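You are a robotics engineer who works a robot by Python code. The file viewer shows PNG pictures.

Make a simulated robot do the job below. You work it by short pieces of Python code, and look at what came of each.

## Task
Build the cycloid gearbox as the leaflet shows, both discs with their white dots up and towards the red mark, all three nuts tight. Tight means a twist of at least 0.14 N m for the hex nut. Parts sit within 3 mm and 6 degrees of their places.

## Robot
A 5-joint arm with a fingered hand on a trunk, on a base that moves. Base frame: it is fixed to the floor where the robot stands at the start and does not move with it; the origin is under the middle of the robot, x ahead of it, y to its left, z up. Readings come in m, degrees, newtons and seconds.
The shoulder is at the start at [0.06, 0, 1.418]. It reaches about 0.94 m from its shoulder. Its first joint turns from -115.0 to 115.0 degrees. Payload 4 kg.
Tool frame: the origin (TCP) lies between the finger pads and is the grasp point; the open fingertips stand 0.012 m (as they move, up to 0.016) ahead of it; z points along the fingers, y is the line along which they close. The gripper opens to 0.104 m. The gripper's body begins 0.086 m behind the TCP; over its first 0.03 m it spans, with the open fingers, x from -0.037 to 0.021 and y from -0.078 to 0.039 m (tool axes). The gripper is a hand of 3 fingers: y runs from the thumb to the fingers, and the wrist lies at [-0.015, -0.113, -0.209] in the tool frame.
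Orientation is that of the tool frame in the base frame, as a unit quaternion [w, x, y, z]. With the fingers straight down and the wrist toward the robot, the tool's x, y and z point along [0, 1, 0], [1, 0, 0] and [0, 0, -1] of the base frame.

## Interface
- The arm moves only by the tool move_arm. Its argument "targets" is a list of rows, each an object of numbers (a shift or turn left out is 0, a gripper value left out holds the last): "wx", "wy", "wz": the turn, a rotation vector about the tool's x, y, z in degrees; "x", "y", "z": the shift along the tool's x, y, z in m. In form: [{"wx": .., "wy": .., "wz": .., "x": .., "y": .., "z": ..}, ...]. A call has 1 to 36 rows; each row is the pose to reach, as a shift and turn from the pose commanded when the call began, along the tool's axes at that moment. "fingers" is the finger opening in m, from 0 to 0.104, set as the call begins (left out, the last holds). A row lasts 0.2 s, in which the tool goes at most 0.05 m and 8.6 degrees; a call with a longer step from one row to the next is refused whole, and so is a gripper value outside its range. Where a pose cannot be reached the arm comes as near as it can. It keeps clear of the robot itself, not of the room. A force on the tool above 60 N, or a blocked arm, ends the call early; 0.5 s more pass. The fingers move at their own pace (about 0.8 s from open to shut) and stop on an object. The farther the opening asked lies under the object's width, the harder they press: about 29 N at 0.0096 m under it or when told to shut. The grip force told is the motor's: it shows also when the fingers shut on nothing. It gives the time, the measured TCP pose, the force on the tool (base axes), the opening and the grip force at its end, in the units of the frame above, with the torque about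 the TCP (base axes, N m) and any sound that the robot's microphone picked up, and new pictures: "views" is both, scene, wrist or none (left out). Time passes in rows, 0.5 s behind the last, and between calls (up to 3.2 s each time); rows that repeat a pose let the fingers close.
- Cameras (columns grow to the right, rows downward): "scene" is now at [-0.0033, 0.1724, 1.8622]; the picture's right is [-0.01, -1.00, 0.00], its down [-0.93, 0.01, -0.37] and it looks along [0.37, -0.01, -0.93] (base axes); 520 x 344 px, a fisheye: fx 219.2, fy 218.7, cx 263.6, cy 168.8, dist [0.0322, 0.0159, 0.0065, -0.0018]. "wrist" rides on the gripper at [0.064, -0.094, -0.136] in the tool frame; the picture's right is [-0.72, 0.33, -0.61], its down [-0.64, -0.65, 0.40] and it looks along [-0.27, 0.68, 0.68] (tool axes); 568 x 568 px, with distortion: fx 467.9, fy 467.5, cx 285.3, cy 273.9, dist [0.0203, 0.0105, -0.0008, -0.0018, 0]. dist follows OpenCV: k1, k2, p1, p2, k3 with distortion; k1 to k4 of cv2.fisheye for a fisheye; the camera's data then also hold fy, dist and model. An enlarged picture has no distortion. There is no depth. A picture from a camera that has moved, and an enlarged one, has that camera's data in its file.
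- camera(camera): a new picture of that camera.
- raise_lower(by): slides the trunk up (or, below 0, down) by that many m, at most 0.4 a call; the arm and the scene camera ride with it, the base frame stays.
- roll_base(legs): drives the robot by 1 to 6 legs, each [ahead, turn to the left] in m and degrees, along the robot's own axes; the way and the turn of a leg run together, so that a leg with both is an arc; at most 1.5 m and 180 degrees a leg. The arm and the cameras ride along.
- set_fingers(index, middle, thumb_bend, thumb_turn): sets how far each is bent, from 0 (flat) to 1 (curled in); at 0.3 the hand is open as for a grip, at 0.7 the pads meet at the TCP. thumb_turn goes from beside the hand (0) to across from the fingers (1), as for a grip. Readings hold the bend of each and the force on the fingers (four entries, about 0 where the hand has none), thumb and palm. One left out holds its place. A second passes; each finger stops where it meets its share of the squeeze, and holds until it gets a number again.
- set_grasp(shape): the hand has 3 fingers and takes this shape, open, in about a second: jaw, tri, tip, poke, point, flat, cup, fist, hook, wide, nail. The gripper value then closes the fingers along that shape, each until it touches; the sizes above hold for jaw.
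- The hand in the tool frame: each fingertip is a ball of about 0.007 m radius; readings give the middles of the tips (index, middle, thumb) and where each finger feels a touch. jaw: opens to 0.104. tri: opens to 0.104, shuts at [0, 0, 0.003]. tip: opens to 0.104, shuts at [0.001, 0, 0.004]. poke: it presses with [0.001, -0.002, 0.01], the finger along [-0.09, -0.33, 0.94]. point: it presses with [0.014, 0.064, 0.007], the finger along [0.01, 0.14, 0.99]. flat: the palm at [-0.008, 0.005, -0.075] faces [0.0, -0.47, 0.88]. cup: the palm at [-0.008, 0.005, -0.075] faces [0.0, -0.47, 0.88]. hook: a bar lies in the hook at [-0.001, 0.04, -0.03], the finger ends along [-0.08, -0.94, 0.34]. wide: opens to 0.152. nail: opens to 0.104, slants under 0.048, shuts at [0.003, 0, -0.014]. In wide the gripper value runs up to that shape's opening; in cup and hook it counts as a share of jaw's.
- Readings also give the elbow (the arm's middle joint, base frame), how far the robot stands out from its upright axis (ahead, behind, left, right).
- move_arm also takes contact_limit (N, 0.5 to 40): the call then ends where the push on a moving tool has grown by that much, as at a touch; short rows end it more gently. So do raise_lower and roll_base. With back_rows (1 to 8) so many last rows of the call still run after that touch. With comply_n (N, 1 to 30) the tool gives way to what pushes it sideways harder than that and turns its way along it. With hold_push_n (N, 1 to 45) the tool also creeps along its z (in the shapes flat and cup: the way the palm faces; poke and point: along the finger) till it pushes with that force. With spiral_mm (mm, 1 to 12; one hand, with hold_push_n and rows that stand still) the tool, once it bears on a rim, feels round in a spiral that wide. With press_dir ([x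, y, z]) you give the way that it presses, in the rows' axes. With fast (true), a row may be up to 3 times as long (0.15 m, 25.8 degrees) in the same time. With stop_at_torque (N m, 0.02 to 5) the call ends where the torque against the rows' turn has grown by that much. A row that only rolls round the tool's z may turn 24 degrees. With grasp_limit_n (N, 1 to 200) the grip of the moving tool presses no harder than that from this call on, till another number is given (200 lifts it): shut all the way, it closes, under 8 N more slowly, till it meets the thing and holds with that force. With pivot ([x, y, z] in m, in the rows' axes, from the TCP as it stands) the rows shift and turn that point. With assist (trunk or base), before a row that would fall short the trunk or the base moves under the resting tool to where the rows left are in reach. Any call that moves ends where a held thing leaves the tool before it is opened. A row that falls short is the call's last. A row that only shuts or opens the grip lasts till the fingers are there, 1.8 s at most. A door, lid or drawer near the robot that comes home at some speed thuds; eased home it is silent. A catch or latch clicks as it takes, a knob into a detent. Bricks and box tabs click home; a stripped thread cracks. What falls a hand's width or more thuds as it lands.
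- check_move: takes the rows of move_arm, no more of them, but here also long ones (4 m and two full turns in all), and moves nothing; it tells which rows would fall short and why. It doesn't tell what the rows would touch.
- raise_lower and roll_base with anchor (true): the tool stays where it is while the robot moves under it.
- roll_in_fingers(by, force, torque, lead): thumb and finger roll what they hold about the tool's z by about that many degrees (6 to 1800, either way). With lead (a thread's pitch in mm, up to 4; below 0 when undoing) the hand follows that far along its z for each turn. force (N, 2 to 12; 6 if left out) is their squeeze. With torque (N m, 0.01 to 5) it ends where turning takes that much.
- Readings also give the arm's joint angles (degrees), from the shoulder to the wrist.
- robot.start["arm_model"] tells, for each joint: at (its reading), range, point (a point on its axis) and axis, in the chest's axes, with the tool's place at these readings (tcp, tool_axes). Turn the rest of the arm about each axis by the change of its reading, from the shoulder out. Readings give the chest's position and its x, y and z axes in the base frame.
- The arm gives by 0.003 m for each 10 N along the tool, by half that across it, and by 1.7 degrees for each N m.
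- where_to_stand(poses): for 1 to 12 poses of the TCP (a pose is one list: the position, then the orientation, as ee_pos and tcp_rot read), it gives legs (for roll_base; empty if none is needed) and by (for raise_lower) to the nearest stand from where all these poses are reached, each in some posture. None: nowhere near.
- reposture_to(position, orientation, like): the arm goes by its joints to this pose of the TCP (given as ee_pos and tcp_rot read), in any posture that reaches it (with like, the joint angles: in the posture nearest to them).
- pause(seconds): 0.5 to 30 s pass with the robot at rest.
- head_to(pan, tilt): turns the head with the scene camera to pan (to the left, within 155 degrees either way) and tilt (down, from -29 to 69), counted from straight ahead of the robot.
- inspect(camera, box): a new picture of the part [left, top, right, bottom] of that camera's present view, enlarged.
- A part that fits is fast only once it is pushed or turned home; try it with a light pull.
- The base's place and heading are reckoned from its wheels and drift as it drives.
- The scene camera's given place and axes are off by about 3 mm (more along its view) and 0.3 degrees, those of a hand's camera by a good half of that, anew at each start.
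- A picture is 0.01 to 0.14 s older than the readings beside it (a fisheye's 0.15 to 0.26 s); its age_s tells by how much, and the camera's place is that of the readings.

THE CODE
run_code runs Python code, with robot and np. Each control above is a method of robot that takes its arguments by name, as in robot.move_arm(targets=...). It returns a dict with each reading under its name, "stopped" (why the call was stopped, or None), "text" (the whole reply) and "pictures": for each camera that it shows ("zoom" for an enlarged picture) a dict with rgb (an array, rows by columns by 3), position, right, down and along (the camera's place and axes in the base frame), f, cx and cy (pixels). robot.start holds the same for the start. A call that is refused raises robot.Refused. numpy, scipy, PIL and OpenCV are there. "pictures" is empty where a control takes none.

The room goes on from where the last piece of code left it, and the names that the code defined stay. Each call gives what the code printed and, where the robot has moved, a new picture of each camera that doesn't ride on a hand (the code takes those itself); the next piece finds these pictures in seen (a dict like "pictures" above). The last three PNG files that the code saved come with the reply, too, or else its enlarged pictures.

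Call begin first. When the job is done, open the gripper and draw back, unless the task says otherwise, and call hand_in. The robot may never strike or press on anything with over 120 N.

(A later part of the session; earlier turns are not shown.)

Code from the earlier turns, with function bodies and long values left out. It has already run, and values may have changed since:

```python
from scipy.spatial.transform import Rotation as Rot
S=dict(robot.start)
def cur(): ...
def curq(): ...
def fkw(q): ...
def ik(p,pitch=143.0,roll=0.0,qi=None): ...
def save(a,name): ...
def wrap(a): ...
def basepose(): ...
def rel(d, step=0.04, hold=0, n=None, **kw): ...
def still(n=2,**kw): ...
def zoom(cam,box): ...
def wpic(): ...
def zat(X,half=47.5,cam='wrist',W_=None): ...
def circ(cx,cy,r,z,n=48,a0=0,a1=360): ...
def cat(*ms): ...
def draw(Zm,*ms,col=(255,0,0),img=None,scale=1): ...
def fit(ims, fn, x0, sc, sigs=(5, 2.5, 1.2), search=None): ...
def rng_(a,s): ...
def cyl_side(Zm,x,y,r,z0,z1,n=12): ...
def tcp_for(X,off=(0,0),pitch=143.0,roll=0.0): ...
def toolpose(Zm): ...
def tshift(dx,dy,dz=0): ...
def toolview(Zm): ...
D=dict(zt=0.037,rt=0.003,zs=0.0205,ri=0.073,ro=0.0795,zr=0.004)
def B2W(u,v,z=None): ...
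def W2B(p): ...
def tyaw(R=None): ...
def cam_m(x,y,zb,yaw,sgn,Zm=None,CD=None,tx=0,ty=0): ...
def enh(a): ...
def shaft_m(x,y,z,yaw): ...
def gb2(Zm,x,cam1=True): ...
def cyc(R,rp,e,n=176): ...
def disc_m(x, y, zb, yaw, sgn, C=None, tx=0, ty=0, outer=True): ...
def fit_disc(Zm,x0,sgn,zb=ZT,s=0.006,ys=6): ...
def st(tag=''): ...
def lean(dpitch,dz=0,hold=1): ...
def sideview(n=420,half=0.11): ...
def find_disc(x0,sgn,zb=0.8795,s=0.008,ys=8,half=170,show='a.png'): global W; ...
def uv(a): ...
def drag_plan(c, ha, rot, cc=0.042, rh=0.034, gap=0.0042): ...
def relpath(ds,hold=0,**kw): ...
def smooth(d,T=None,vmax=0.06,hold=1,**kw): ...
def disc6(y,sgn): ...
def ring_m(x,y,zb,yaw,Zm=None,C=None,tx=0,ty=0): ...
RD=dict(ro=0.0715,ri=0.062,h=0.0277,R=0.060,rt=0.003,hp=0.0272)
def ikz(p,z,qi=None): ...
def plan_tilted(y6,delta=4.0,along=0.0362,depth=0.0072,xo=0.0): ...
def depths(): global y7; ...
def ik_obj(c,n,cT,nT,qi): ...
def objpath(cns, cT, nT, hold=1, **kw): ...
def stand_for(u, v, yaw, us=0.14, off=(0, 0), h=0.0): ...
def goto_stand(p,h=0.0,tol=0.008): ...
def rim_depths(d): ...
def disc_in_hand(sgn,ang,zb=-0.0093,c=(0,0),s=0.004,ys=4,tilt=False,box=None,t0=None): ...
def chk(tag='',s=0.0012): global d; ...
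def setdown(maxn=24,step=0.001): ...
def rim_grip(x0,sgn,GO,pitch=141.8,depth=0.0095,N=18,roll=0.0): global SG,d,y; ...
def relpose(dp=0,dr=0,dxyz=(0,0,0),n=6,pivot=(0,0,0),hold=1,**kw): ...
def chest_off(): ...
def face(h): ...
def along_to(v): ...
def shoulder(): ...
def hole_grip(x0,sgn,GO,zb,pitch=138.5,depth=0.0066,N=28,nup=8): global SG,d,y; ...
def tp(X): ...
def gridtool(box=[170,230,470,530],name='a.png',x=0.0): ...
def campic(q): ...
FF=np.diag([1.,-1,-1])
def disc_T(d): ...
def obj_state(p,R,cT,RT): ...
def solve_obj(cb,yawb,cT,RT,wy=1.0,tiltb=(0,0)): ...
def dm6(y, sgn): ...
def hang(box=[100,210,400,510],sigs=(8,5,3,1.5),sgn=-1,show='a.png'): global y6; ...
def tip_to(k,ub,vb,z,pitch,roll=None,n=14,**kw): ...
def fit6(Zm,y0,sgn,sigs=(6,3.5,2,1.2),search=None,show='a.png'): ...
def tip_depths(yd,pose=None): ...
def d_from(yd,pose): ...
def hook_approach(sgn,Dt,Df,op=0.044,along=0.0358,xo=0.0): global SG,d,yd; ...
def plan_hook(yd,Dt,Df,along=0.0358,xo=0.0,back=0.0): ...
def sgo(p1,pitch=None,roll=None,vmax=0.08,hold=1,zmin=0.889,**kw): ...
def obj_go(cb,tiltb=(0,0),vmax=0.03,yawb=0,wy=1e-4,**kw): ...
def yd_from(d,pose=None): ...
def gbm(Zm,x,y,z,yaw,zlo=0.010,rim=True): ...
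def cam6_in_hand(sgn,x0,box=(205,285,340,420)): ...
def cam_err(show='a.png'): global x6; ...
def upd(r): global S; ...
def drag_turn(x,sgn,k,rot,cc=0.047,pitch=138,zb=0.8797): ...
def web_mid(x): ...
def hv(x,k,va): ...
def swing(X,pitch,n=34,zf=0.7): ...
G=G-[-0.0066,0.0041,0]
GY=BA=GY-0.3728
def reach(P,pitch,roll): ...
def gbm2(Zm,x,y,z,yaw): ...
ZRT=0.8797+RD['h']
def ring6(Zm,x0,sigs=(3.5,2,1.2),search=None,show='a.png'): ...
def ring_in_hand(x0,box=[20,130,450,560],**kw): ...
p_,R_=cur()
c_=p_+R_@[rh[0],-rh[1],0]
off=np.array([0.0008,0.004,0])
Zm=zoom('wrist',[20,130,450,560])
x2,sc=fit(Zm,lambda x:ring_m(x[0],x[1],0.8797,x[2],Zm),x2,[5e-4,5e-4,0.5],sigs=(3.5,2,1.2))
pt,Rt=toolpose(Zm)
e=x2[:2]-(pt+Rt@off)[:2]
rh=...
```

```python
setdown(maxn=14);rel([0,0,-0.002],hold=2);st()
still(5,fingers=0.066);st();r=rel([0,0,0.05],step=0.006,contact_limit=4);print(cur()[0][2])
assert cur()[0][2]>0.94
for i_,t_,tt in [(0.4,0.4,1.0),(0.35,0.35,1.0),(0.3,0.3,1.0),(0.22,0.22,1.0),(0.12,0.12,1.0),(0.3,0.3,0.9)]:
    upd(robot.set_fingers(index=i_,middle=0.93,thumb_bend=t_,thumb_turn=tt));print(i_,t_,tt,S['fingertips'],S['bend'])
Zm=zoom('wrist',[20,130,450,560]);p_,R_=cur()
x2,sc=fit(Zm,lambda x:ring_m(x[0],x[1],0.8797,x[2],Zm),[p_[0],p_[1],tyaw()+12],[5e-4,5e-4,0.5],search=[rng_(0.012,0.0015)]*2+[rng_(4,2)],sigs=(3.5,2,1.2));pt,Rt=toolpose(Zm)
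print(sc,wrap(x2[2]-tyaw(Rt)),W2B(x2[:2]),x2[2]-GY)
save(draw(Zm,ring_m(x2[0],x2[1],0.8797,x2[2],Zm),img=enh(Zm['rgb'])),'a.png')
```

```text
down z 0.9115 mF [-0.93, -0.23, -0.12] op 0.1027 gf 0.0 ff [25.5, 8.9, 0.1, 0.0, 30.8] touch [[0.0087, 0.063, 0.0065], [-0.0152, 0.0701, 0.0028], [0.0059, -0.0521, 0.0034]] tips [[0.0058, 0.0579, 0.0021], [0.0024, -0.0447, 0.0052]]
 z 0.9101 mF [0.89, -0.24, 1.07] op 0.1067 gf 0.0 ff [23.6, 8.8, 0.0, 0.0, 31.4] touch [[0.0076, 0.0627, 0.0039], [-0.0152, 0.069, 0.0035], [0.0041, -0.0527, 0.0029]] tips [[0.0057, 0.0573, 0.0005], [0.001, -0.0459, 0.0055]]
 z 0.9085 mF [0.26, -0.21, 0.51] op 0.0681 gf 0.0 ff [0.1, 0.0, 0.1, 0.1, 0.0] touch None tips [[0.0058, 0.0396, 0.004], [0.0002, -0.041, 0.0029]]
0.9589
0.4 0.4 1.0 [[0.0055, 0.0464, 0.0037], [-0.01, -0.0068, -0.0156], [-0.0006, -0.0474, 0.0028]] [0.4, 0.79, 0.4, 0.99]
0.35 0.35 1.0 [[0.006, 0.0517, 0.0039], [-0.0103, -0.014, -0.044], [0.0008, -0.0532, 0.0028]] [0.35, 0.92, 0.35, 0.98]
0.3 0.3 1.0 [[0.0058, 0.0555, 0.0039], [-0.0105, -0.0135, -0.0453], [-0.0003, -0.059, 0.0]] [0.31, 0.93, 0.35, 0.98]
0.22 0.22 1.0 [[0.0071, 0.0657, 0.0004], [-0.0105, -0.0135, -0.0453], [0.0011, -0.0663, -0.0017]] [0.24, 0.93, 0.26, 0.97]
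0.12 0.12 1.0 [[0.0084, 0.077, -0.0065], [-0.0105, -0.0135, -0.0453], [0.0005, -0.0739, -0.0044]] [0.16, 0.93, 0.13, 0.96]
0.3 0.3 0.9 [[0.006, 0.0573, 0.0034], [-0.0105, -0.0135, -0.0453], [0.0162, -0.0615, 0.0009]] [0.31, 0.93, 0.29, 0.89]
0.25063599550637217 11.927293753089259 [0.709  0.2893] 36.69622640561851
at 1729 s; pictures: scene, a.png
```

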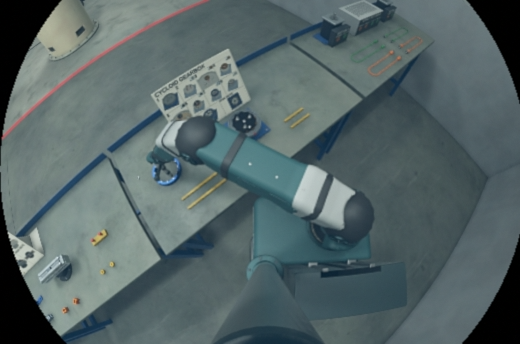

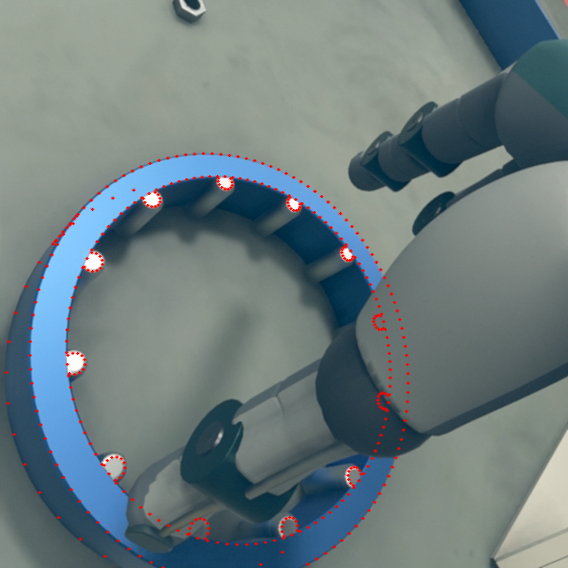

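```python
upd(robot.set_fingers(index=0.42,middle=0.93,thumb_bend=0.42,thumb_turn=1.0));print(S['fingertips'])
off=np.array([0.003,0.0,0.0035]);RO=6.0
for pit in (143,143.3,143.6):
    q,_=ik(np.r_[x2[:2],0.92],pit,RO);print(pit,fkw(q)[1][2],wrap(x2[2]-tyaw(fkw(q)[1])))
sgo(tcp_for([*x2[:2],ZRT+0.014],off,143,RO),143,RO,vmax=0.05)
def ring_rel():
    global x2
    Zm=zoom('wrist',[20,130,450,560]);pt,Rt=toolpose(Zm)
    x,sc=fit(Zm,lambda x:ring_m(x[0],x[1],x[3],x[2],Zm),[*x2[:3],0.8797],[5e-4,5e-4,0.5,5e-4],search=[rng_(0.003,0.0015)]*2+[rng_(2,1)],sigs=(3.5,2,1.2));x2=x[:3]
    m=pt+Rt@off;e=np.r_[x[:2]-m[:2],x[3]+RD['h']-m[2]];print('sc %.2f'%sc,'e tool',np.round(Rt.T@np.r_[e[:2],0]*1000,2),'depth %.1f'%(e[2]*1000),'pin %.1f'%((x[2]-tyaw(Rt))%30))
    save(draw(Zm,ring_m(x[0],x[1],x[3],x[2],Zm),img=enh(Zm['rgb'])),'a.png');return e
e=ring_rel();rel([e[0],e[1],0]);r=rel([0,0,e[2]-0.007],step=0.002,contact_limit=3.5);st()
e=ring_rel()
if np.linalg.norm(e[:2])>0.0005: rel([e[0],e[1],0],hold=1);e=ring_rel()
```

```text
[[0.006, 0.0573, 0.0034], [-0.0105, -0.0135, -0.0453], [-0.0001, -0.0452, 0.0023]]
143 [ 0.0628 -0.0029 -0.998 ] 17.515992821841905
143.3 [ 0.0624 -0.0081 -0.998 ] 17.516161627550417
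143.6 [ 0.0619 -0.0133 -0.998 ] 17.51646121633516
sc 0.24 e tool [0.61 1.91 0.03] depth -15.2 pin 17.2
STOP stopped in row 8: the force on the tool changed by as much as was asked; the commanded pose now lies on the row's line, as far along as the tool got
 z 0.9147 mF None op 0.0887 gf 0.8 ff [0.9, 0.0, 0.1, 0.1, 0.0] touch [[0.0065, 0.0615, 0.008], None, None] tips [[0.0071, 0.0593, 0.0031], [-0.0001, -0.0452, 0.0023]]
sc 0.24 e tool [0.48 0.63 0.03] depth -5.5 pin 17.2
sc 0.24 e tool [-0.63  0.31 -0.04] depth -5.0 pin 17.1
at 1735 s; pictures: scene, a.png
```

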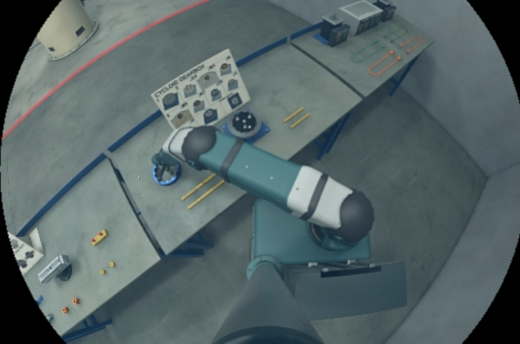

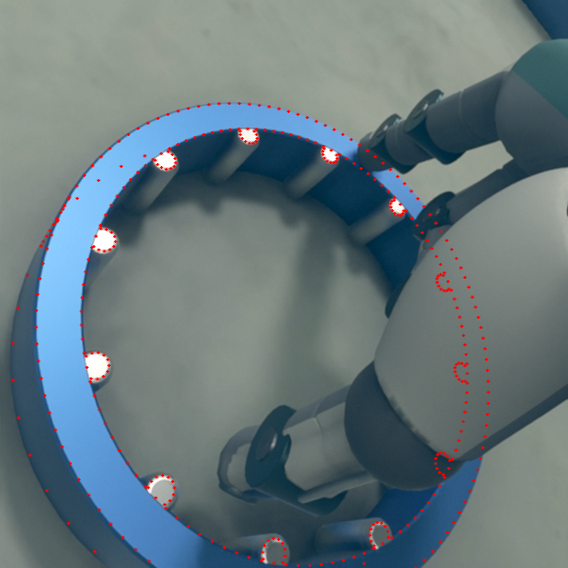

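```python
rel([0,0,0.005]);upd(robot.set_fingers(index=0.42));print(S['fingertips'],S['bend'])
if S['fingertips'][0][1]>0.05: upd(robot.set_fingers(index=0.42));print(S['fingertips'],S['bend'])
assert S['fingertips'][0][1]<0.05
e=ring_rel();r=rel([e[0],e[1],e[2]-0.007],step=0.002,contact_limit=3.5);st()
e=ring_rel()
upd(robot.set_fingers(index=0.36,thumb_bend=0.37,thumb_turn=1.0));st();e=ring_rel()
```

```text
[[0.0061, 0.0492, 0.0044], [-0.0105, -0.0135, -0.0453], [-0.0003, -0.0451, 0.002]] [0.38, 0.93, 0.41, 0.99]
sc 0.24 e tool [ 0.05 -0.63  0.  ] depth -9.5 pin 17.1
 z 0.9025 mF None op 0.0734 gf 0.0 ff [0.1, 0.0, 0.0, 0.0, 0.0] touch None tips [[0.0064, 0.0438, 0.0041], [-0.0003, -0.0451, 0.002]]
sc 0.24 e tool [-0.88 -0.   -0.05] depth 6.4 pin 17.1
 z 0.9024 mF [0.02, 0.24, -0.15] op 0.0866 gf 0.1 ff [0.0, 0.0, 0.1, 0.0, 0.0] touch None tips [[0.0055, 0.0503, 0.0038], [-0.0003, -0.051, 0.0024]]
sc 0.23 e tool [-0.83  0.2  -0.05] depth 6.5 pin 17.1
at 1740 s; pictures: scene, a.png
```

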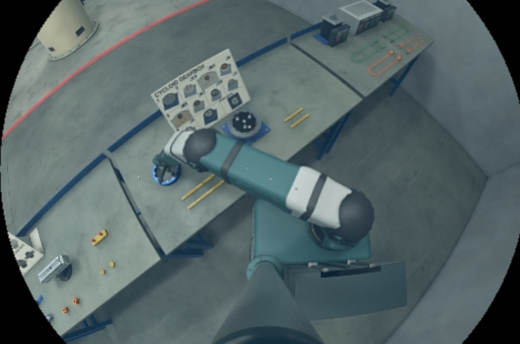

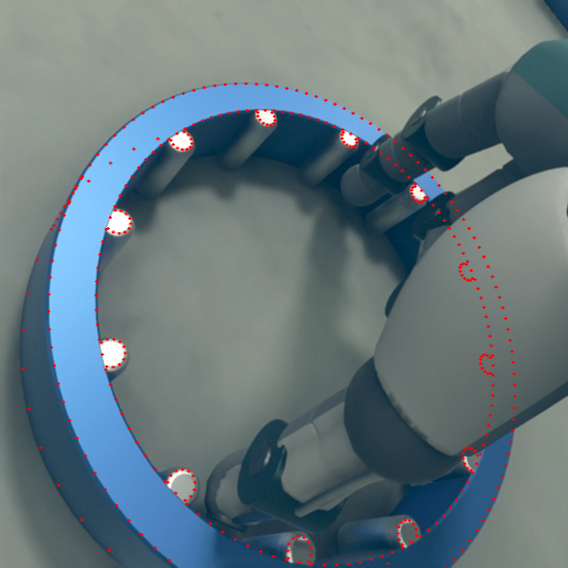

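```python
rel([e[0],e[1],-0.001],hold=1);e=ring_rel()
for b_ in (0.30,0.22,0.13):
    upd(robot.set_fingers(index=b_,thumb_bend=b_+0.01,thumb_turn=1.0));st(str(b_));print(S['bend'])
e=ring_rel()
rh=ring_in_hand([0.003,0.0,-90+17,-0.0235,0,-3.6],search=[rng_(0.006,0.0015)]*2+[rng_(2,1)])
for i in range(5):
    r=rel([0,0,0.003],hold=2);st('up');rh=ring_in_hand(rh,sigs=(5,3.5,2,1.2))
    if S['finger forces'][4]<5: break
```

```text
sc 0.23 e tool [0.26 0.11 0.02] depth 7.0 pin 17.1
0.3 z 0.9018 mF [-0.04, -0.25, 0.55] op 0.0935 gf 6.9 ff [7.6, 0.0, 0.0, 0.1, 7.1] touch [[0.0061, 0.0639, 0.0016], None, [0.0036, -0.0588, 0.0018]] tips [[0.0052, 0.0568, 0.0027], [0.0011, -0.0512, 0.004]]
[0.32, 0.93, 0.35, 0.97]
0.22 z 0.9037 mF [0.51, 0.53, 0.21] op 0.0935 gf 16.4 ff [15.2, 0.0, 0.0, 0.0, 16.6] touch [[0.0051, 0.0593, 0.0013], None, [0.0057, -0.0628, 0.0049]] tips [[0.0062, 0.0527, 0.0038], [0.0027, -0.0552, 0.0026]]
[0.35, 0.93, 0.33, 0.96]
0.13 z 0.903 mF [0.68, 0.71, 0.85] op 0.0936 gf 16.5 ff [15.7, 0.0, 0.0, 0.1, 16.6] touch [[0.0059, 0.0589, 0.0007], None, [0.0065, -0.064, 0.0057]] tips [[0.0082, 0.0519, 0.0038], [0.0029, -0.0558, 0.0028]]
[0.36, 0.93, 0.33, 0.97]
sc 0.24 e tool [ 2.81 -1.65  0.17] depth 7.6 pin 17.4
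ring c [ 4.33 -2.28] pin ang -12.53 zb -23.00 tilt [1.35 4.44] sc 0.26
up z 0.9035 mF [0.53, 0.19, -1.55] op 0.093 gf 15.7 ff [15.7, 0.1, 0.1, 0.0, 16.3] touch [[0.0067, 0.0579, 0.0018], None, [0.0046, -0.0649, 0.0078]] tips [[0.008, 0.0512, 0.0041], [0.0015, -0.0568, 0.0035]]
ring c [ 3.02 -2.83] pin ang -12.16 zb -23.51 tilt [1.35 4.06] sc 0.26
up z 0.9061 mF [-0.22, 0.19, -4.98] op 0.0929 gf 15.1 ff [15.0, 0.1, 0.0, 0.1, 15.3] touch [[0.0075, 0.0575, 0.002], None, [0.0059, -0.0654, 0.0066]] tips [[0.0078, 0.0493, 0.0036], [0.0018, -0.0585, 0.0024]]
ring c [ 3.3  -3.67] pin ang -11.98 zb -23.54 tilt [1.72 3.44] sc 0.26
up z 0.9119 mF [-0.1, -0.08, -4.7] op 0.0929 gf 14.9 ff [15.1, 0.0, 0.1, 0.1, 15.3] touch [[0.0069, 0.0565, 0.0031], None, [0.0067, -0.0664, 0.007]] tips [[0.0078, 0.0493, 0.0036], [0.0018, -0.0585, 0.0024]]
ring c [ 3.36 -3.64] pin ang -11.87 zb -23.53 tilt [1.8  3.33] sc 0.25
up z 0.9138 mF [0.13, -0.49, -5.28] op 0.0929 gf 14.9 ff [15.3, 0.1, 0.0, 0.0, 15.3] touch [[0.0076, 0.0569, 0.0019], None, [0.0065, -0.0663, 0.0069]] tips [[0.0078, 0.0493, 0.0036], [0.0018, -0.0585, 0.0024]]
ring c [ 3.41 -3.79] pin ang -11.98 zb -23.56 tilt [1.8  3.07] sc 0.25
up z 0.9168 mF [-0.23, 0.0, -4.81] op 0.0929 gf 14.9 ff [15.1, 0.0, 0.0, 0.0, 15.3] touch [[0.007, 0.0575, 0.0017], None, [0.006, -0.0667, 0.0074]] tips [[0.0078, 0.0493, 0.0036], [0.0018, -0.0585, 0.0024]]
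ring c [ 3.45 -3.7 ] pin ang -11.93 zb -23.61 tilt [1.75 3.01] sc 0.25
at 1749 s; pictures: scene, a.png
```

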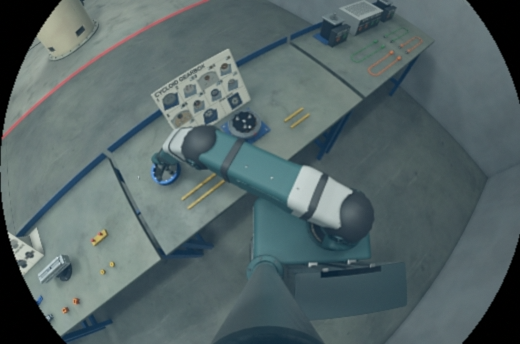

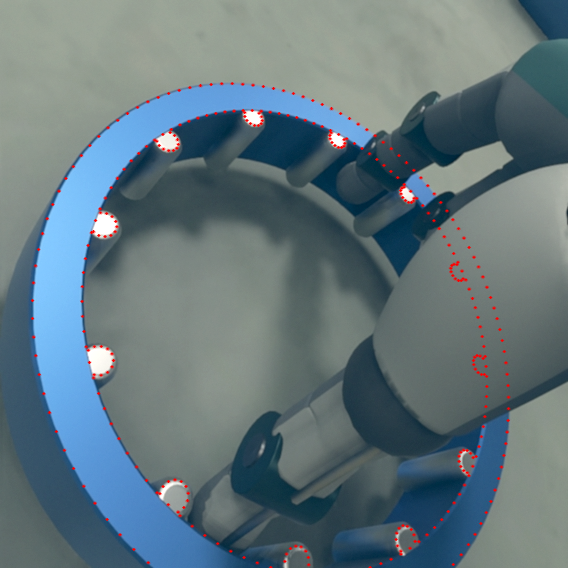

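```python
def ring_T(x):
    Rt=Rot.from_rotvec(np.radians([x[4],x[5],0])).as_matrix()@Rot.from_euler('z',x[2],degrees=True).as_matrix()
    return FF@np.array([x[0],x[1],x[3]]),FF@Rt
def rstate():
    c,yw,t=obj_state(*cur(),*ring_T(rh));print('   world',c,'pins %.1f'%((yw+15)%30-15),t);return c,yw,t
for dd in ([-0.015,-0.02,0],[0.0,0.0,0.01],[0.01,0.01,-0.01]):
    if S['finger forces'][4]<5: break
    smooth(dd,vmax=0.03);print(S['finger forces']);rh=ring_in_hand(rh,sigs=(5,3.5,2,1.2));rstate()
cT,RT=ring_T(rh)
q,e=solve_obj([0.6476,-0.1383,0.96],0,cT,RT,1e-4);s_=obj_state(*fkw(q),cT,RT);print(q,q[1:4].sum(),s_)
```

```text
[15.1, 0.1, 0.0, 0.1, 15.3, 0.1]
ring c [ 3.69 -3.8 ] pin ang -11.91 zb -23.70 tilt [1.81 2.29] sc 0.25
   world [0.6847 0.2779 0.8926] pins 6.8 [ 2.153  -0.8628]
[15.1, 0.0, 0.0, 0.0, 15.4, 0.1]
ring c [ 3.91 -3.85] pin ang -11.85 zb -23.74 tilt [1.91 1.67] sc 0.25
   world [0.6852 0.2778 0.9034] pins 6.9 [ 2.532  -1.3352]
[15.0, 0.0, 0.0, 0.1, 15.2, 0.0]
ring c [ 4.28 -3.89] pin ang -11.82 zb -23.87 tilt [2.02 0.58] sc 0.25
   world [0.6975 0.284  0.8951] pins 7.0 [ 2.9864 -2.1626]
[-25.8965  57.7865 102.404  -19.2431   0.9648] 140.94737718200085 (array([ 0.6476, -0.1383,  0.96  ]), np.float64(2.768416338029823), array([-0., -0.]))
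at 1753 s; pictures: scene, a.png
```

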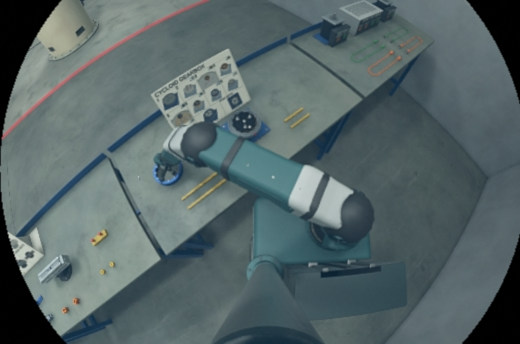

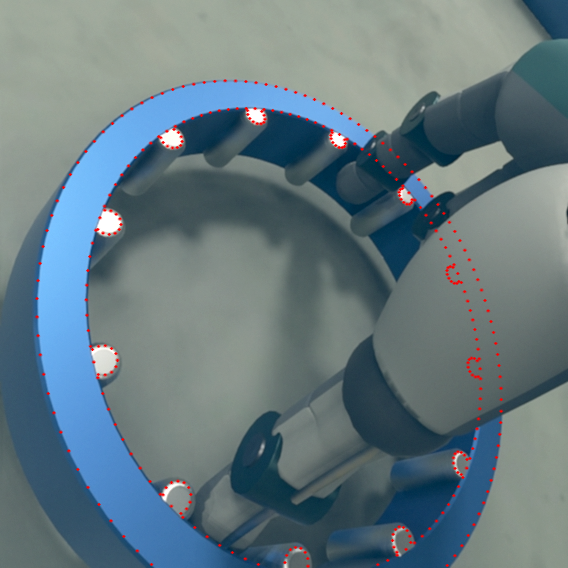

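```python
def ring_regrip(dx):
    global rh,x2
    setdown(maxn=24,step=0.0012);rel([0,0,-0.0015],hold=2);st()
    rh=ring_in_hand(rh,sigs=(5,3.5,2,1.2));c,yw,t=rstate();x2=np.r_[B2W(c[0],c[1]),yw+GY]
    for _ in range(3):
        upd(robot.set_fingers(index=0.38,thumb_bend=0.39,thumb_turn=1.0))
        if S['fingertips'][0][1]<0.0515 and S['fingertips'][2][1]>-0.052: break
    print(S['fingertips'])
    for _ in range(3):
        e=ring_rel()+tshift(dx,0);dz=e[2]-0.007
        if np.linalg.norm(e[:2])<0.0004 and abs(dz)<0.0008: break
        rel([e[0],e[1],dz],step=0.002,hold=1,contact_limit=4)
    for b_ in (0.30,0.22,0.13): upd(robot.set_fingers(index=b_,thumb_bend=b_+0.01,thumb_turn=1.0))
    st();rh=ring_in_hand([0.003,0.002,rh[2],-0.0232,1,4],search=[rng_(0.0045,0.0015)]*2+[rng_(2,1)])
    smooth([0,0,0.014],vmax=0.01);rh=ring_in_hand(rh,sigs=(5,3.5,2,1.2))
    for dd in ([-0.012,-0.015,0],[0.012,0.015,0]):
        if S['finger forces'][4]<5: break
        smooth(dd,vmax=0.03);rh=ring_in_hand(rh,sigs=(5,3.5,2,1.2));rstate()
ring_regrip(-0.0011)
```

```text
down z 0.9047 mF [0.36, 0.55, -1.31] op 0.0929 gf 15.8 ff [15.3, 0.0, 0.0, 0.0, 16.0] touch [[0.0066, 0.0572, 0.0021], None, [0.0063, -0.0658, 0.007]] tips [[0.0085, 0.0511, 0.0041], [0.0018, -0.0585, 0.0024]]
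 z 0.9043 mF [-0.89, -0.66, 1.04] op 0.0929 gf 16.1 ff [16.6, 0.1, 0.0, 0.0, 15.9] touch [[0.0075, 0.0564, 0.0016], None, [0.0059, -0.0662, 0.0066]] tips [[0.0083, 0.0503, 0.0041], [0.0018, -0.0585, 0.0024]]
ring c [ 2.99 -3.66] pin ang -11.99 zb -23.90 tilt [1.84 4.14] sc 0.26
   world [0.6978 0.2825 0.8806] pins 6.7 [0.772  0.7663]
[[0.0061, 0.0482, 0.0045], [-0.0105, -0.0135, -0.0453], [0.0008, -0.0491, 0.0029]]
sc 0.23 e tool [ 0.12 -3.54  0.01] depth 8.1 pin 18.4
sc 0.23 e tool [ 1.84 -0.42  0.12] depth 6.8 pin 18.3
sc 0.23 e tool [ 0.89 -0.05  0.06] depth 6.8 pin 18.4
 z 0.9035 mF [0.42, 0.47, -0.09] op 0.0928 gf 17.5 ff [17.4, 0.0, 0.0, 0.0, 18.0] touch [[0.0031, 0.0532, 0.0027], None, [0.0358, -0.0669, 0.0002]] tips [[0.0075, 0.0457, 0.0053], [0.0288, -0.0586, -0.0013]]
ring c [ 8.88 -4.29] pin ang 14.07 zb -22.71 tilt [2.54 5.31] sc 0.06
ring c [ 8.08 -6.86] pin ang 13.56 zb -20.88 tilt [5.18 3.16] sc 0.07
ring c [ 8.84 -7.66] pin ang 13.11 zb -19.58 tilt [5.93 1.95] sc 0.07
   world [0.6716 0.2751 0.8976] pins 1.9 [6.2546 0.368 ]
ring c [ 13.42 -12.89] pin ang 11.52 zb -13.25 tilt [10.14 -2.47] sc 0.09
   world [0.6827 0.287  0.9045] pins 1.0 [11.8135 -2.6004]
at 1777 s; pictures: scene, a.png
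```

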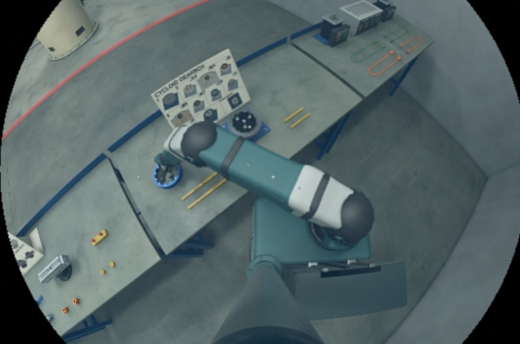

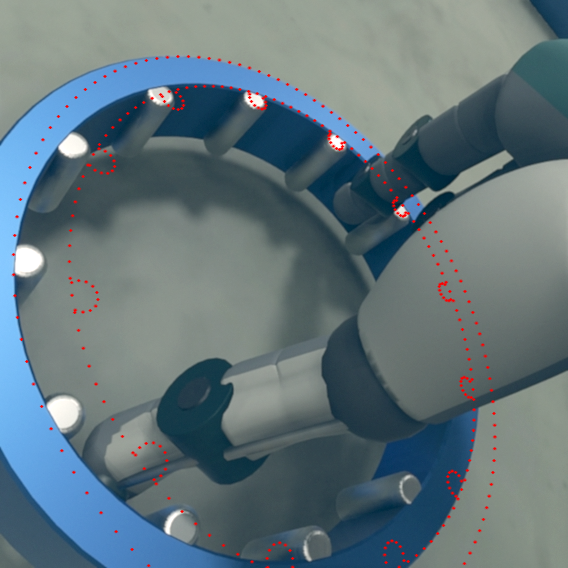

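```python
st();print(S['bend'])
rh=ring_in_hand([0.018,0.007,-90+7,-0.021,3,2],box=[0,130,430,560],sigs=(7,5,3.5,2,1.2),search=[rng_(0.006,0.002)]*2+[rng_(6,2)]);rstate()
for dd in ([-0.012,-0.015,0],[0.012,0.015,0]):
    smooth(dd,vmax=0.03);rh=ring_in_hand(rh,box=[0,130,430,560],sigs=(5,3.5,2,1.2));rstate();st()
```

```text
z 0.9168 mF None op 0.0924 gf 16.3 ff [16.2, 0.0, 0.1, 0.0, 16.6] touch [[0.0008, 0.0514, 0.0036], None, [0.0358, -0.0668, -0.0004]] tips [[0.0054, 0.0446, 0.0075], [0.03, -0.0599, -0.0028]]
[0.39, 0.93, 0.22, 0.89]
ring c [17.61 -8.7 ] pin ang 3.75 zb -21.80 tilt [3.86 2.95] sc 0.24
   world [0.6852 0.2928 0.8962] pins -7.6 [4.1333 0.4831]
ring c [17.6  -8.69] pin ang 3.83 zb -21.86 tilt [3.93 3.06] sc 0.25
   world [0.6691 0.2839 0.8959] pins -7.5 [4.0073 0.7834]
 z 0.9166 mF None op 0.0924 gf 16.6 ff [16.2, 0.1, 0.1, 0.1, 16.6] touch [[0.0004, 0.0508, 0.0039], None, [0.0356, -0.0666, 0.0004]] tips [[0.0054, 0.0446, 0.0075], [0.03, -0.0599, -0.0028]]
ring c [17.56 -8.75] pin ang 3.80 zb -21.84 tilt [3.91 3.05] sc 0.25
   world [0.6858 0.294  0.8962] pins -7.4 [4.1442 0.5991]
 z 0.9168 mF None op 0.0924 gf 16.7 ff [16.2, 0.1, 0.0, 0.1, 16.5] touch [[0.0011, 0.0504, 0.0038], None, [0.0359, -0.0667, 0.0002]] tips [[0.0054, 0.0446, 0.0075], [0.03, -0.0599, -0.0028]]
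at 1780 s; pictures: scene, a.png
```

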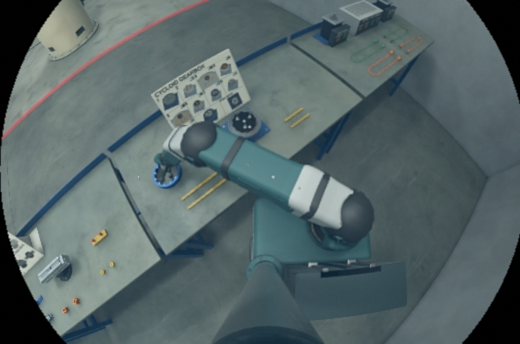

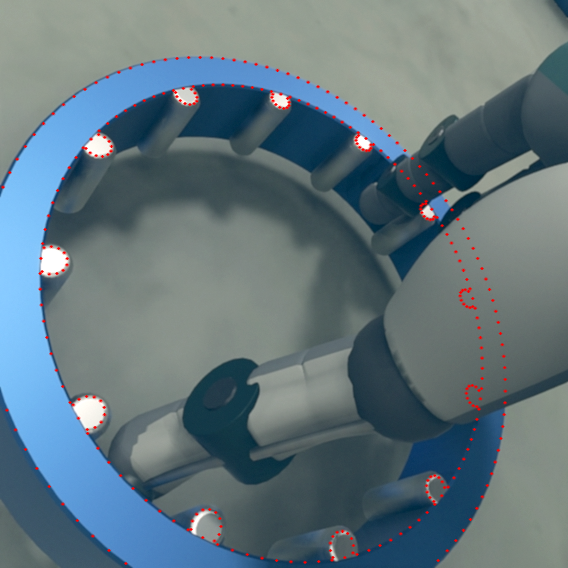

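```python
RB=[0,130,430,560]
def rchk(**kw):
    global rh
    rh=ring_in_hand(rh,box=RB,sigs=(7,5,3.5,2,1.2),**kw);print('   ',S['finger forces']);return rstate()
def ring_go(cb,wy=1e-4,vmax=0.05,tiltb=(0,0),**kw):
    cT,RT=ring_T(rh);q,e=solve_obj(np.array(cb,float),0,cT,RT,1e-4,tiltb);yw=obj_state(*fkw(q),cT,RT)[1];yt=np.round(yw/30)*30
    q,e=solve_obj(np.array(cb,float),yt,cT,RT,wy,tiltb);assert np.abs(e[:3]).max()<1,e
    P,R=fkw(q);return sgo(P,q[1:4].sum(),q[4],vmax=vmax,**kw)
def ring_yaw_at():
    cT,RT=ring_T(rh);q,e=solve_obj([0.6476,-0.1383,0.95],0,cT,RT,1e-4);return obj_state(*fkw(q),cT,RT)[1],q
ring_go([0.665,0.28,0.93],vmax=0.04);rchk()
ring_go([0.53,0.17,0.985],vmax=0.07);rchk()
yw,q=ring_yaw_at();print(yw,q)
need=(-yw)%30;sh=shoulder()[:2];g=np.array([0.6476,-0.1383]);b=basepose();OFFL=0.015+rh[0]
def azi(s): dv=g-s;return np.degrees(np.arctan2(dv[1],dv[0])-np.arcsin(OFFL/np.linalg.norm(dv)))
for h in (-65,-70,-75):
    Ls=np.arange(0.05,0.25,0.002);err=[azi(b[:2]+(L+0.06)*uv(h))-azi(sh)-need for L in Ls];L=Ls[np.argmin(np.abs(err))];print(h,need,L,b[:2]+L*uv(h),q[0]-need+(h-b[2]))
```

```text
ring c [17.51 -8.76] pin ang 3.85 zb -21.93 tilt [3.93 3.24] sc 0.25
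    [16.3, 0.0, 0.1, 0.0, 16.4, 0.0]
   world [0.6643 0.2789 0.93  ] pins -6.4 [-0.0124  0.3043]
ring c [17.27 -8.96] pin ang 4.09 zb -22.14 tilt [4.25 3.88] sc 0.24
    [16.2, 0.0, 0.1, 0.0, 16.2, 0.1]
   world [0.5294 0.1687 0.9837] pins -11.9 [-0.2097  0.8232]
-16.774092657829783 [-24.2527  59.9866 102.4438 -23.8586   5.8861]
-65 16.774092657829783 0.1680000000000001 [ 0.1077 -0.1249] -65.64830341345746
-70 16.774092657829783 0.1600000000000001 [ 0.0914 -0.123 ] -70.64830341345746
-75 16.774092657829783 0.15600000000000008 [ 0.0771 -0.1233] -75.64830341345746
at 1787 s; pictures: scene, a.png
```

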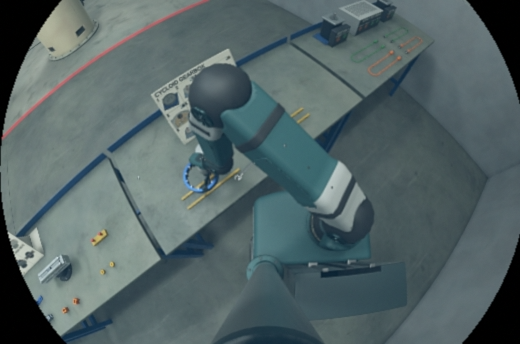

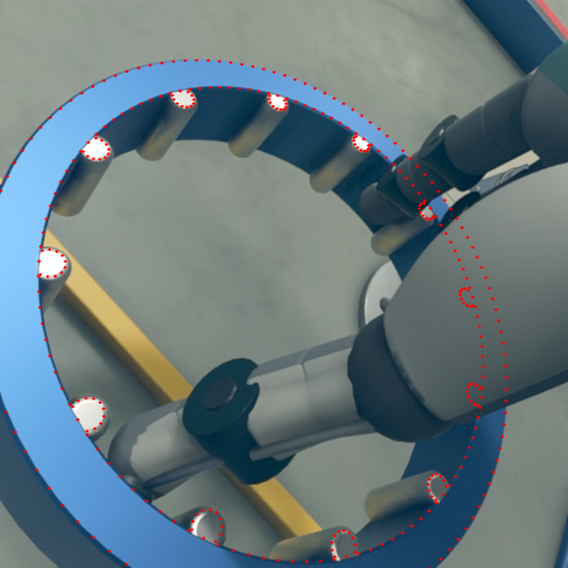

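```python
b=basepose();r=upd(robot.roll_base(legs=[[0,float(-70-b[2])],[0.16,0]]));print(basepose(),r['stopped']);rchk()
print(ring_yaw_at())
ring_go([0.60,-0.165,0.985],vmax=0.06);rchk()
W=wpic();save(enh(W['rgb']),'b.png')
```

```text
[  0.0859  -0.1247 -69.9785] None
ring c [17.37 -9.31] pin ang 3.81 zb -22.05 tilt [4.8  3.99] sc 0.21
    [16.2, 0.1, 0.1, 0.0, 16.2, 0.0]
   world [ 0.589  -0.2461  0.9842] pins -12.4 [0.8141 0.528 ]
(np.float64(-0.39599848407775085), array([-70.7647,  57.5856, 111.3211, -30.9154,   5.8823]))
ring c [17.48 -9.43] pin ang 3.94 zb -21.98 tilt [4.95 3.93] sc 0.22
    [16.3, 0.1, 0.1, 0.0, 16.0, 0.0]
   world [ 0.6    -0.1668  0.9844] pins -3.4 [0.0124 0.0176]
at 1793 s; pictures: scene, a.png, b.png
```

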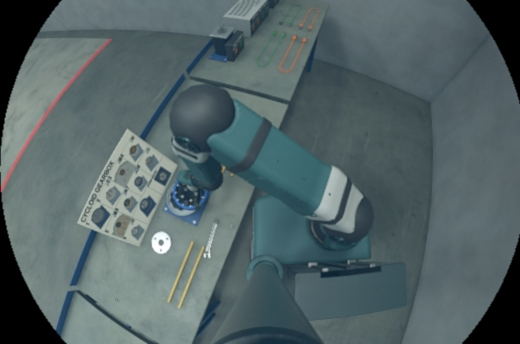

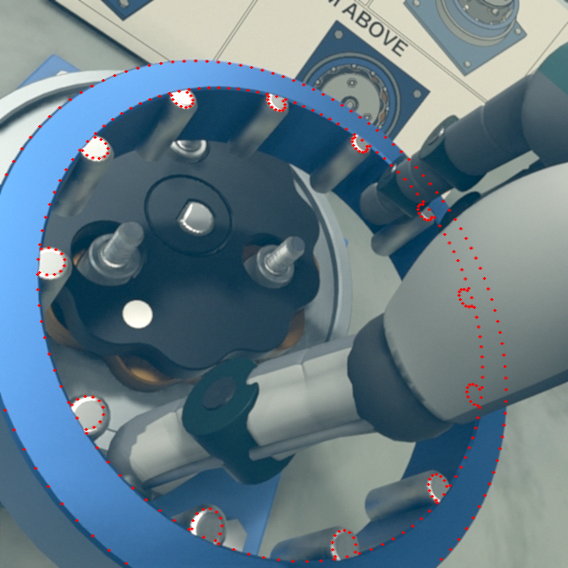

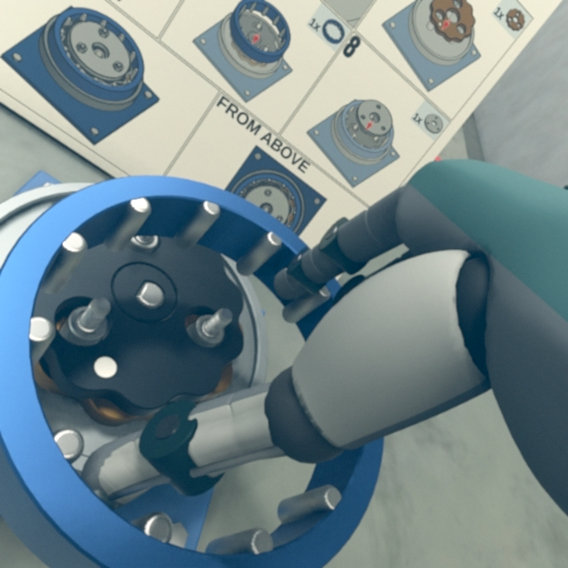

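```python
def gfit(Zm,s=0.004):
    def mod(x):
        ms=[]
        for a in (30,150,270):
            s_=x[:2]+0.034*uv(a+x[2]);ms+=[circ(*s_,D['rt'],x[3]+D['zt'],40),cyl_side(Zm,*s_,0.004,x[3]+0.023,x[3]+D['zt']-0.001,14)]
        return cat(*ms,shaft_m(x[0],x[1],x[3],x[2]+90),disc_m(*(x[:2]+x[4]*uv(x[2]+90)+x[5]*uv(x[2])),x[3]+0.0098,x[2]+180.3,1))
    x,sc=fit(Zm,mod,[G[0],G[1],GY,G[2],0.0018,0.0],[4e-4,4e-4,0.3,6e-4,2e-4,2e-4],search=[rng_(s,0.001)]*2,sigs=(3,1.8,1.0))
    return x,sc,mod
def ring_err(s=0.004):
    global rh,G,GY,BA
    Zm=zoom('wrist',RB);T=toolview(Zm);rh,sc2=ring6(T,rh,sigs=(5,3.5,2,1.2),show=None);pt,Rt=toolpose(Zm)
    x,sc,mod=gfit(Zm,s);cT,RT=ring_T(rh);c=pt+Rt@cT;A=Rt@RT
    e=np.r_[x[:2]-c[:2],x[3]-c[2]];yw=(np.degrees(np.arctan2(A[1,0],A[0,0]))-x[2]+15)%30-15
    print('sc %.2f %.2f'%(sc,sc2),'err(u,v,z)',np.round([e[:2]@uv(GY)*1e3,e[:2]@uv(GY+90)*1e3,e[2]*1e3],1),'pins %.1f'%yw,'tilt',np.round(np.degrees([A[:2,2]@uv(GY),A[:2,2]@uv(GY+90)]),1),'G-fit',np.round((x[[0,1,3]]-G)*1e3,1),round(x[2]-GY,2),np.round(x[4:]*1e3,1),S['finger forces'])
    save(draw(Zm,mod(x),img=enh(Zm['rgb'])),'a.png');return e,x,sc
e,x,sc=ring_err(0.012);assert sc>0.09
G=np.r_[x[:2],G[2]];GY=BA=x[2]
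ring_go([0.6476,-0.1383,0.982],wy=1,vmax=0.05);e,x,sc=ring_err()
```

```text
sc 0.17 0.22 err(u,v,z) [ 48.1  23.5 -55.3] pins -3.3 tilt [-0.   0.1] G-fit [ 1.9 -4.1 -0.1] -0.27 [2.3 0.7] [16.3, 0.1, 0.1, 0.0, 16.0, 0.0]
sc 0.16 0.22 err(u,v,z) [  1.3  -0.8 -53.4] pins 0.2 tilt [0.2 0.3] G-fit [ 0.9  0.6 -0.6] -0.33 [2.2 0.1] [16.2, 0.0, 0.0, 0.1, 16.1, 0.1]
at 1795 s; pictures: scene, a.png
```

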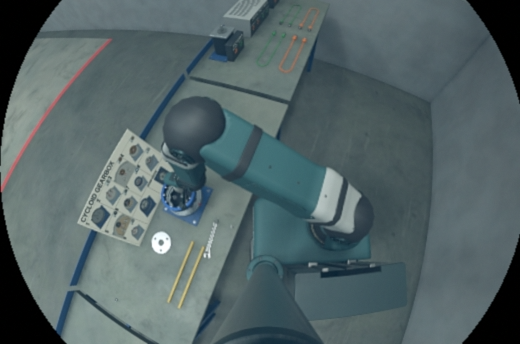

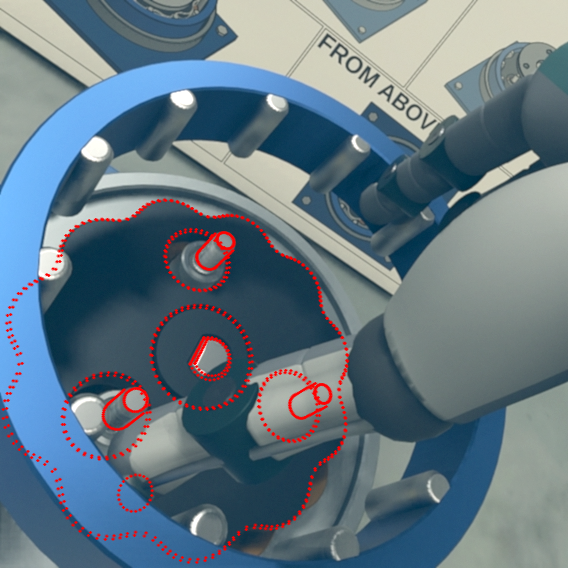

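```python
smooth([e[0],e[1],e[2]+0.0235],vmax=0.025,contact_limit=5);e,x,sc=ring_err()
if np.linalg.norm(e[:2])>0.0005: rel([e[0],e[1],0],hold=1);e,x,sc=ring_err()
```

```text
sc 0.16 0.22 err(u,v,z) [ -0.1  -0.2 -22.7] pins 0.2 tilt [0.2 0.4] G-fit [-0.5  0.9 -0. ] -0.34 [2.  0.3] [16.1, 0.0, 0.0, 0.0, 16.1, 0.1]
at 1797 s; pictures: scene, a.png
```

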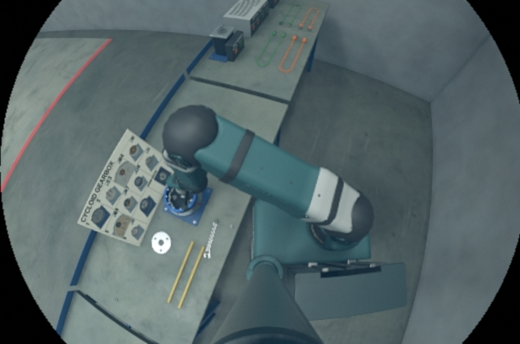

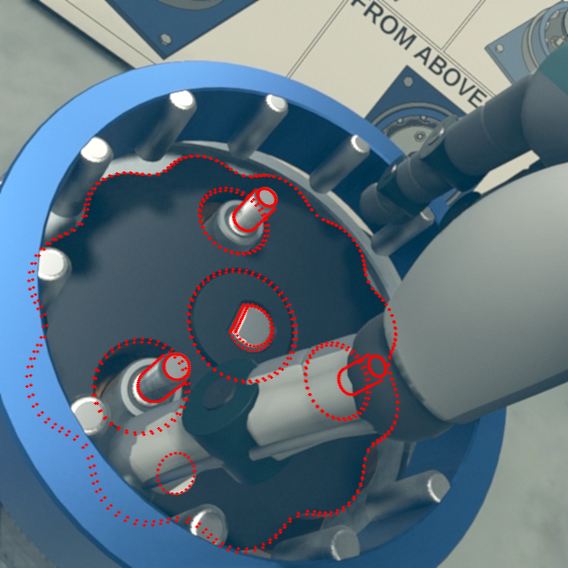

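```python
for i in range(12):
    r=rel([0,0,-0.0015],hold=2);print(i,S['ee_pos'][2],S['mean force'],S['finger forces'])
    if S['mean force'][2]>-2.5: break
st();e,x,sc=ring_err(0.002)
```

```text
0 0.9722 [0.25, 0.19, -4.47] [16.1, 0.0, 0.0, 0.1, 16.1, 0.0]
1 0.9718 [-0.32, 0.21, -5.02] [16.1, 0.0, 0.0, 0.1, 16.1, 0.0]
2 0.9705 [0.36, 0.0, -5.25] [16.1, 0.0, 0.1, 0.0, 16.1, 0.1]
3 0.9673 [0.07, 0.24, -4.51] [15.6, 0.0, 0.1, 0.1, 15.8, 0.1]
4 0.9668 [-0.05, 0.13, -4.5] [15.6, 0.0, 0.0, 0.1, 15.5, 0.0]
5 0.9657 [-0.21, -0.37, -4.48] [15.7, 0.0, 0.0, 0.0, 15.6, 0.0]
6 0.9644 [0.17, -0.38, -5.08] [15.8, 0.0, 0.0, 0.0, 15.6, 0.0]
7 0.9618 [0.34, 0.09, -4.95] [15.6, 0.1, 0.0, 0.0, 15.5, 0.0]
8 0.9615 [0.09, -0.09, -4.79] [15.7, 0.1, 0.0, 0.1, 15.7, 0.0]
9 0.9595 [-0.05, 0.4, -4.98] [15.8, 0.0, 0.0, 0.0, 15.5, 0.1]
10 0.9581 [-0.47, -0.22, -3.1] [17.5, 0.0, 0.0, 0.1, 15.8, 0.0]
11 0.9576 [-0.54, -0.48, -0.7] [19.5, 0.1, 0.1, 0.0, 16.9, 0.0]
 z 0.9576 mF [-0.54, -0.48, -0.7] op 0.0929 gf 18.5 ff [19.5, 0.1, 0.1, 0.0, 16.9] touch [[0.0012, 0.0493, 0.0066], None, [0.035, -0.0669, 0.0]] tips [[0.0042, 0.0435, 0.0071], [0.0304, -0.0605, -0.0023]]
sc 0.14 0.23 err(u,v,z) [ 0.5  0.5 -6.4] pins 0.1 tilt [0.7 2.1] G-fit [-0.1 -0.9 -0.4] -0.31 [2.  0.2] [19.5, 0.1, 0.1, 0.0, 16.9, 0.0]
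at 1806 s; pictures: scene, a.png
```

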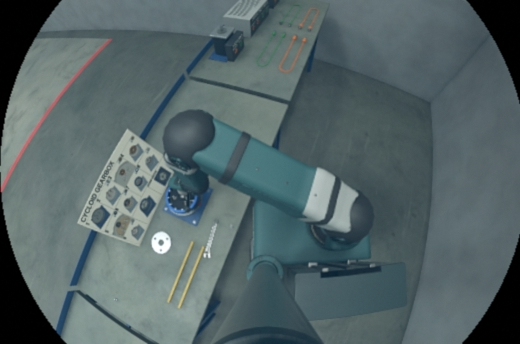

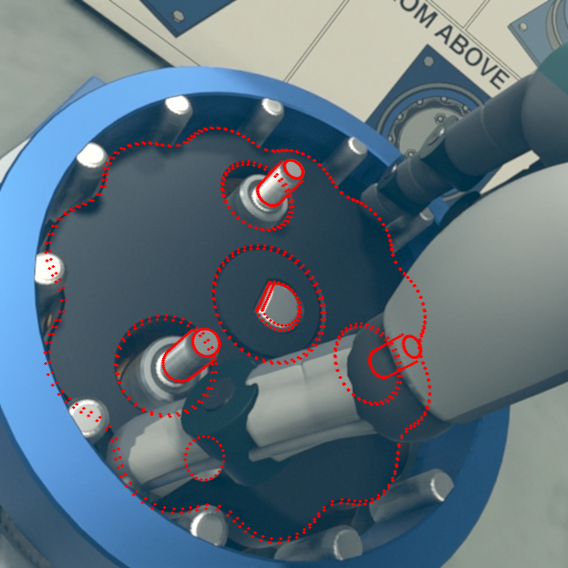

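```python
rel([0,0,0.001],hold=1)
upd(robot.set_fingers(index=0.43,thumb_bend=0.33,thumb_turn=0.88));st('rel');print(S['bend'])
upd(robot.set_fingers(index=0.43,thumb_bend=0.38,thumb_turn=0.88));st('rel');print(S['bend'])
Zm=zoom('wrist',RB);save(enh(Zm['rgb']),'b.png')
for i in range(3):
    if cur()[0][2]>0.995: break
    r=rel([0,0,1.0-cur()[0][2]],step=0.004,contact_limit=4);st('up')
sgo(B2W(0.60,-0.165,1.05),155,0)
W=wpic();Zm=zat(G+[0,0,0.02],160)
xg,sc=ring6(Zm,[G[0],G[1],GY,G[2],0,0],search=[rng_(0.003,0.0015)]*2+[rng_(4,2)]);x,sc2,mod=gfit(Zm)
print(sc,sc2,'ring-gb',np.round((xg[[0,1,3]]-x[[0,1,3]])*1e3,1),xg[2]-x[2],xg[4:],x[4:])
```

```text
rel z 0.9591 mF [-2.13, -0.95, 1.61] op 0.0905 gf 3.2 ff [3.7, 0.0, 0.1, 0.0, 2.9] touch [[0.0047, 0.0503, 0.0113], None, [0.0285, -0.0581, 0.0061]] tips [[0.0095, 0.0464, 0.0066], [0.0282, -0.0578, 0.0001]]
[0.37, 0.93, 0.34, 0.82]
rel z 0.9579 mF [-6.64, -0.87, 4.45] op 0.0911 gf 5.1 ff [3.3, 0.0, 0.0, 0.0, 7.4] touch [[0.003, 0.0553, 0.0081], None, [0.0191, -0.06, 0.0066]] tips [[0.0063, 0.0481, 0.006], [0.0185, -0.0571, 0.0013]]
[0.36, 0.93, 0.37, 0.9]
STOP stopped in row 3: the force on the tool changed by as much as was asked; the commanded pose now lies on the row's line, as far along as the tool got
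up z 0.9624 mF None op 0.0867 gf 3.8 ff [1.8, 0.0, 0.0, 0.1, 6.2] touch [[-0.0006, 0.055, 0.0092], None, [0.0146, -0.0582, 0.009]] tips [[0.0046, 0.0486, 0.0062], [0.0195, -0.0514, 0.0012]]
up z 0.9955 mF None op 0.0904 gf 0.0 ff [0.0, 0.0, 0.1, 0.1, 0.0] touch None tips [[0.001, 0.0533, 0.0036], [0.0146, -0.0504, 0.0022]]
0.348081626483219 0.21782823509937588 ring-gb [ 0.5 -0.3 -0.4] -0.4435567241444218 [0.0375 0.2235] [0.0018 0.0011]
at 1815 s; pictures: scene, b.png, a.png
```

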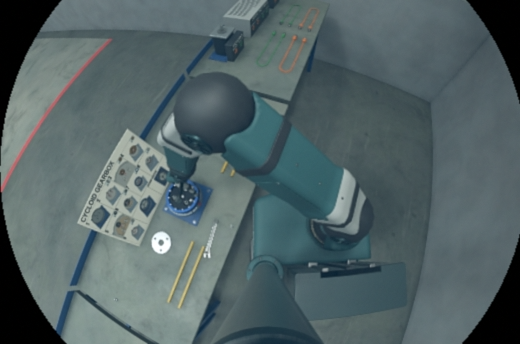

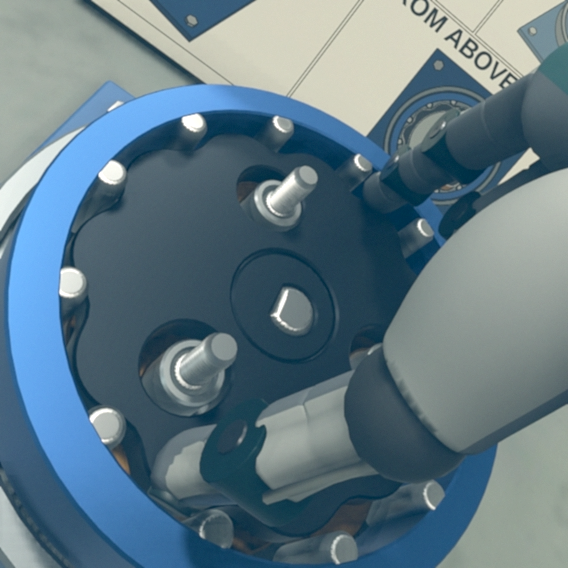

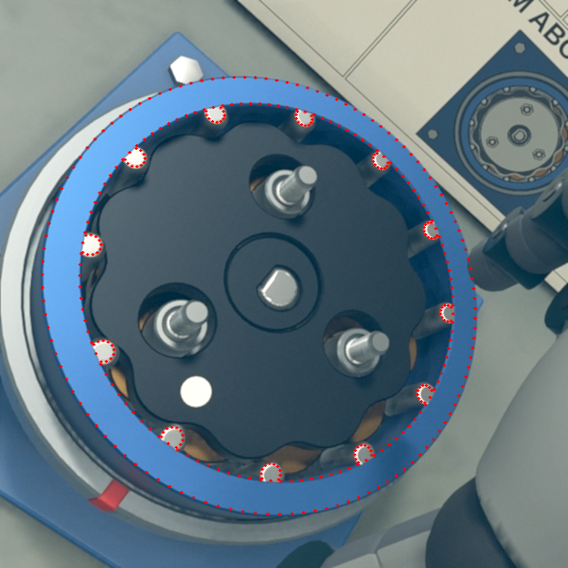

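```python
upd(robot.set_grasp(shape='nail'));still(3,fingers=0.045);print(S['fingertips'])
sgo(B2W(0.62,-0.02,1.05),140,0,vmax=0.15);W=wpic();save(enh(W['rgb']),'c.png')
sgo(B2W(0.665,0.02,0.975),150,0,vmax=0.12);W=wpic();save(enh(W['rgb']),'b.png')
Zm=zat(B2W(0.687,0.073,0.884),120);save(enh(Zm['rgb']),'a.png');print(curq())
```

```text
[[0.0019, 0.0301, -0.0139], [-0.0092, -0.0034, -0.0466], [0.0002, -0.0298, -0.015]]
[-88.2  59.6  94.5  -4.2   0.1]
at 1823 s; pictures: scene, c.png, b.png, a.png
```

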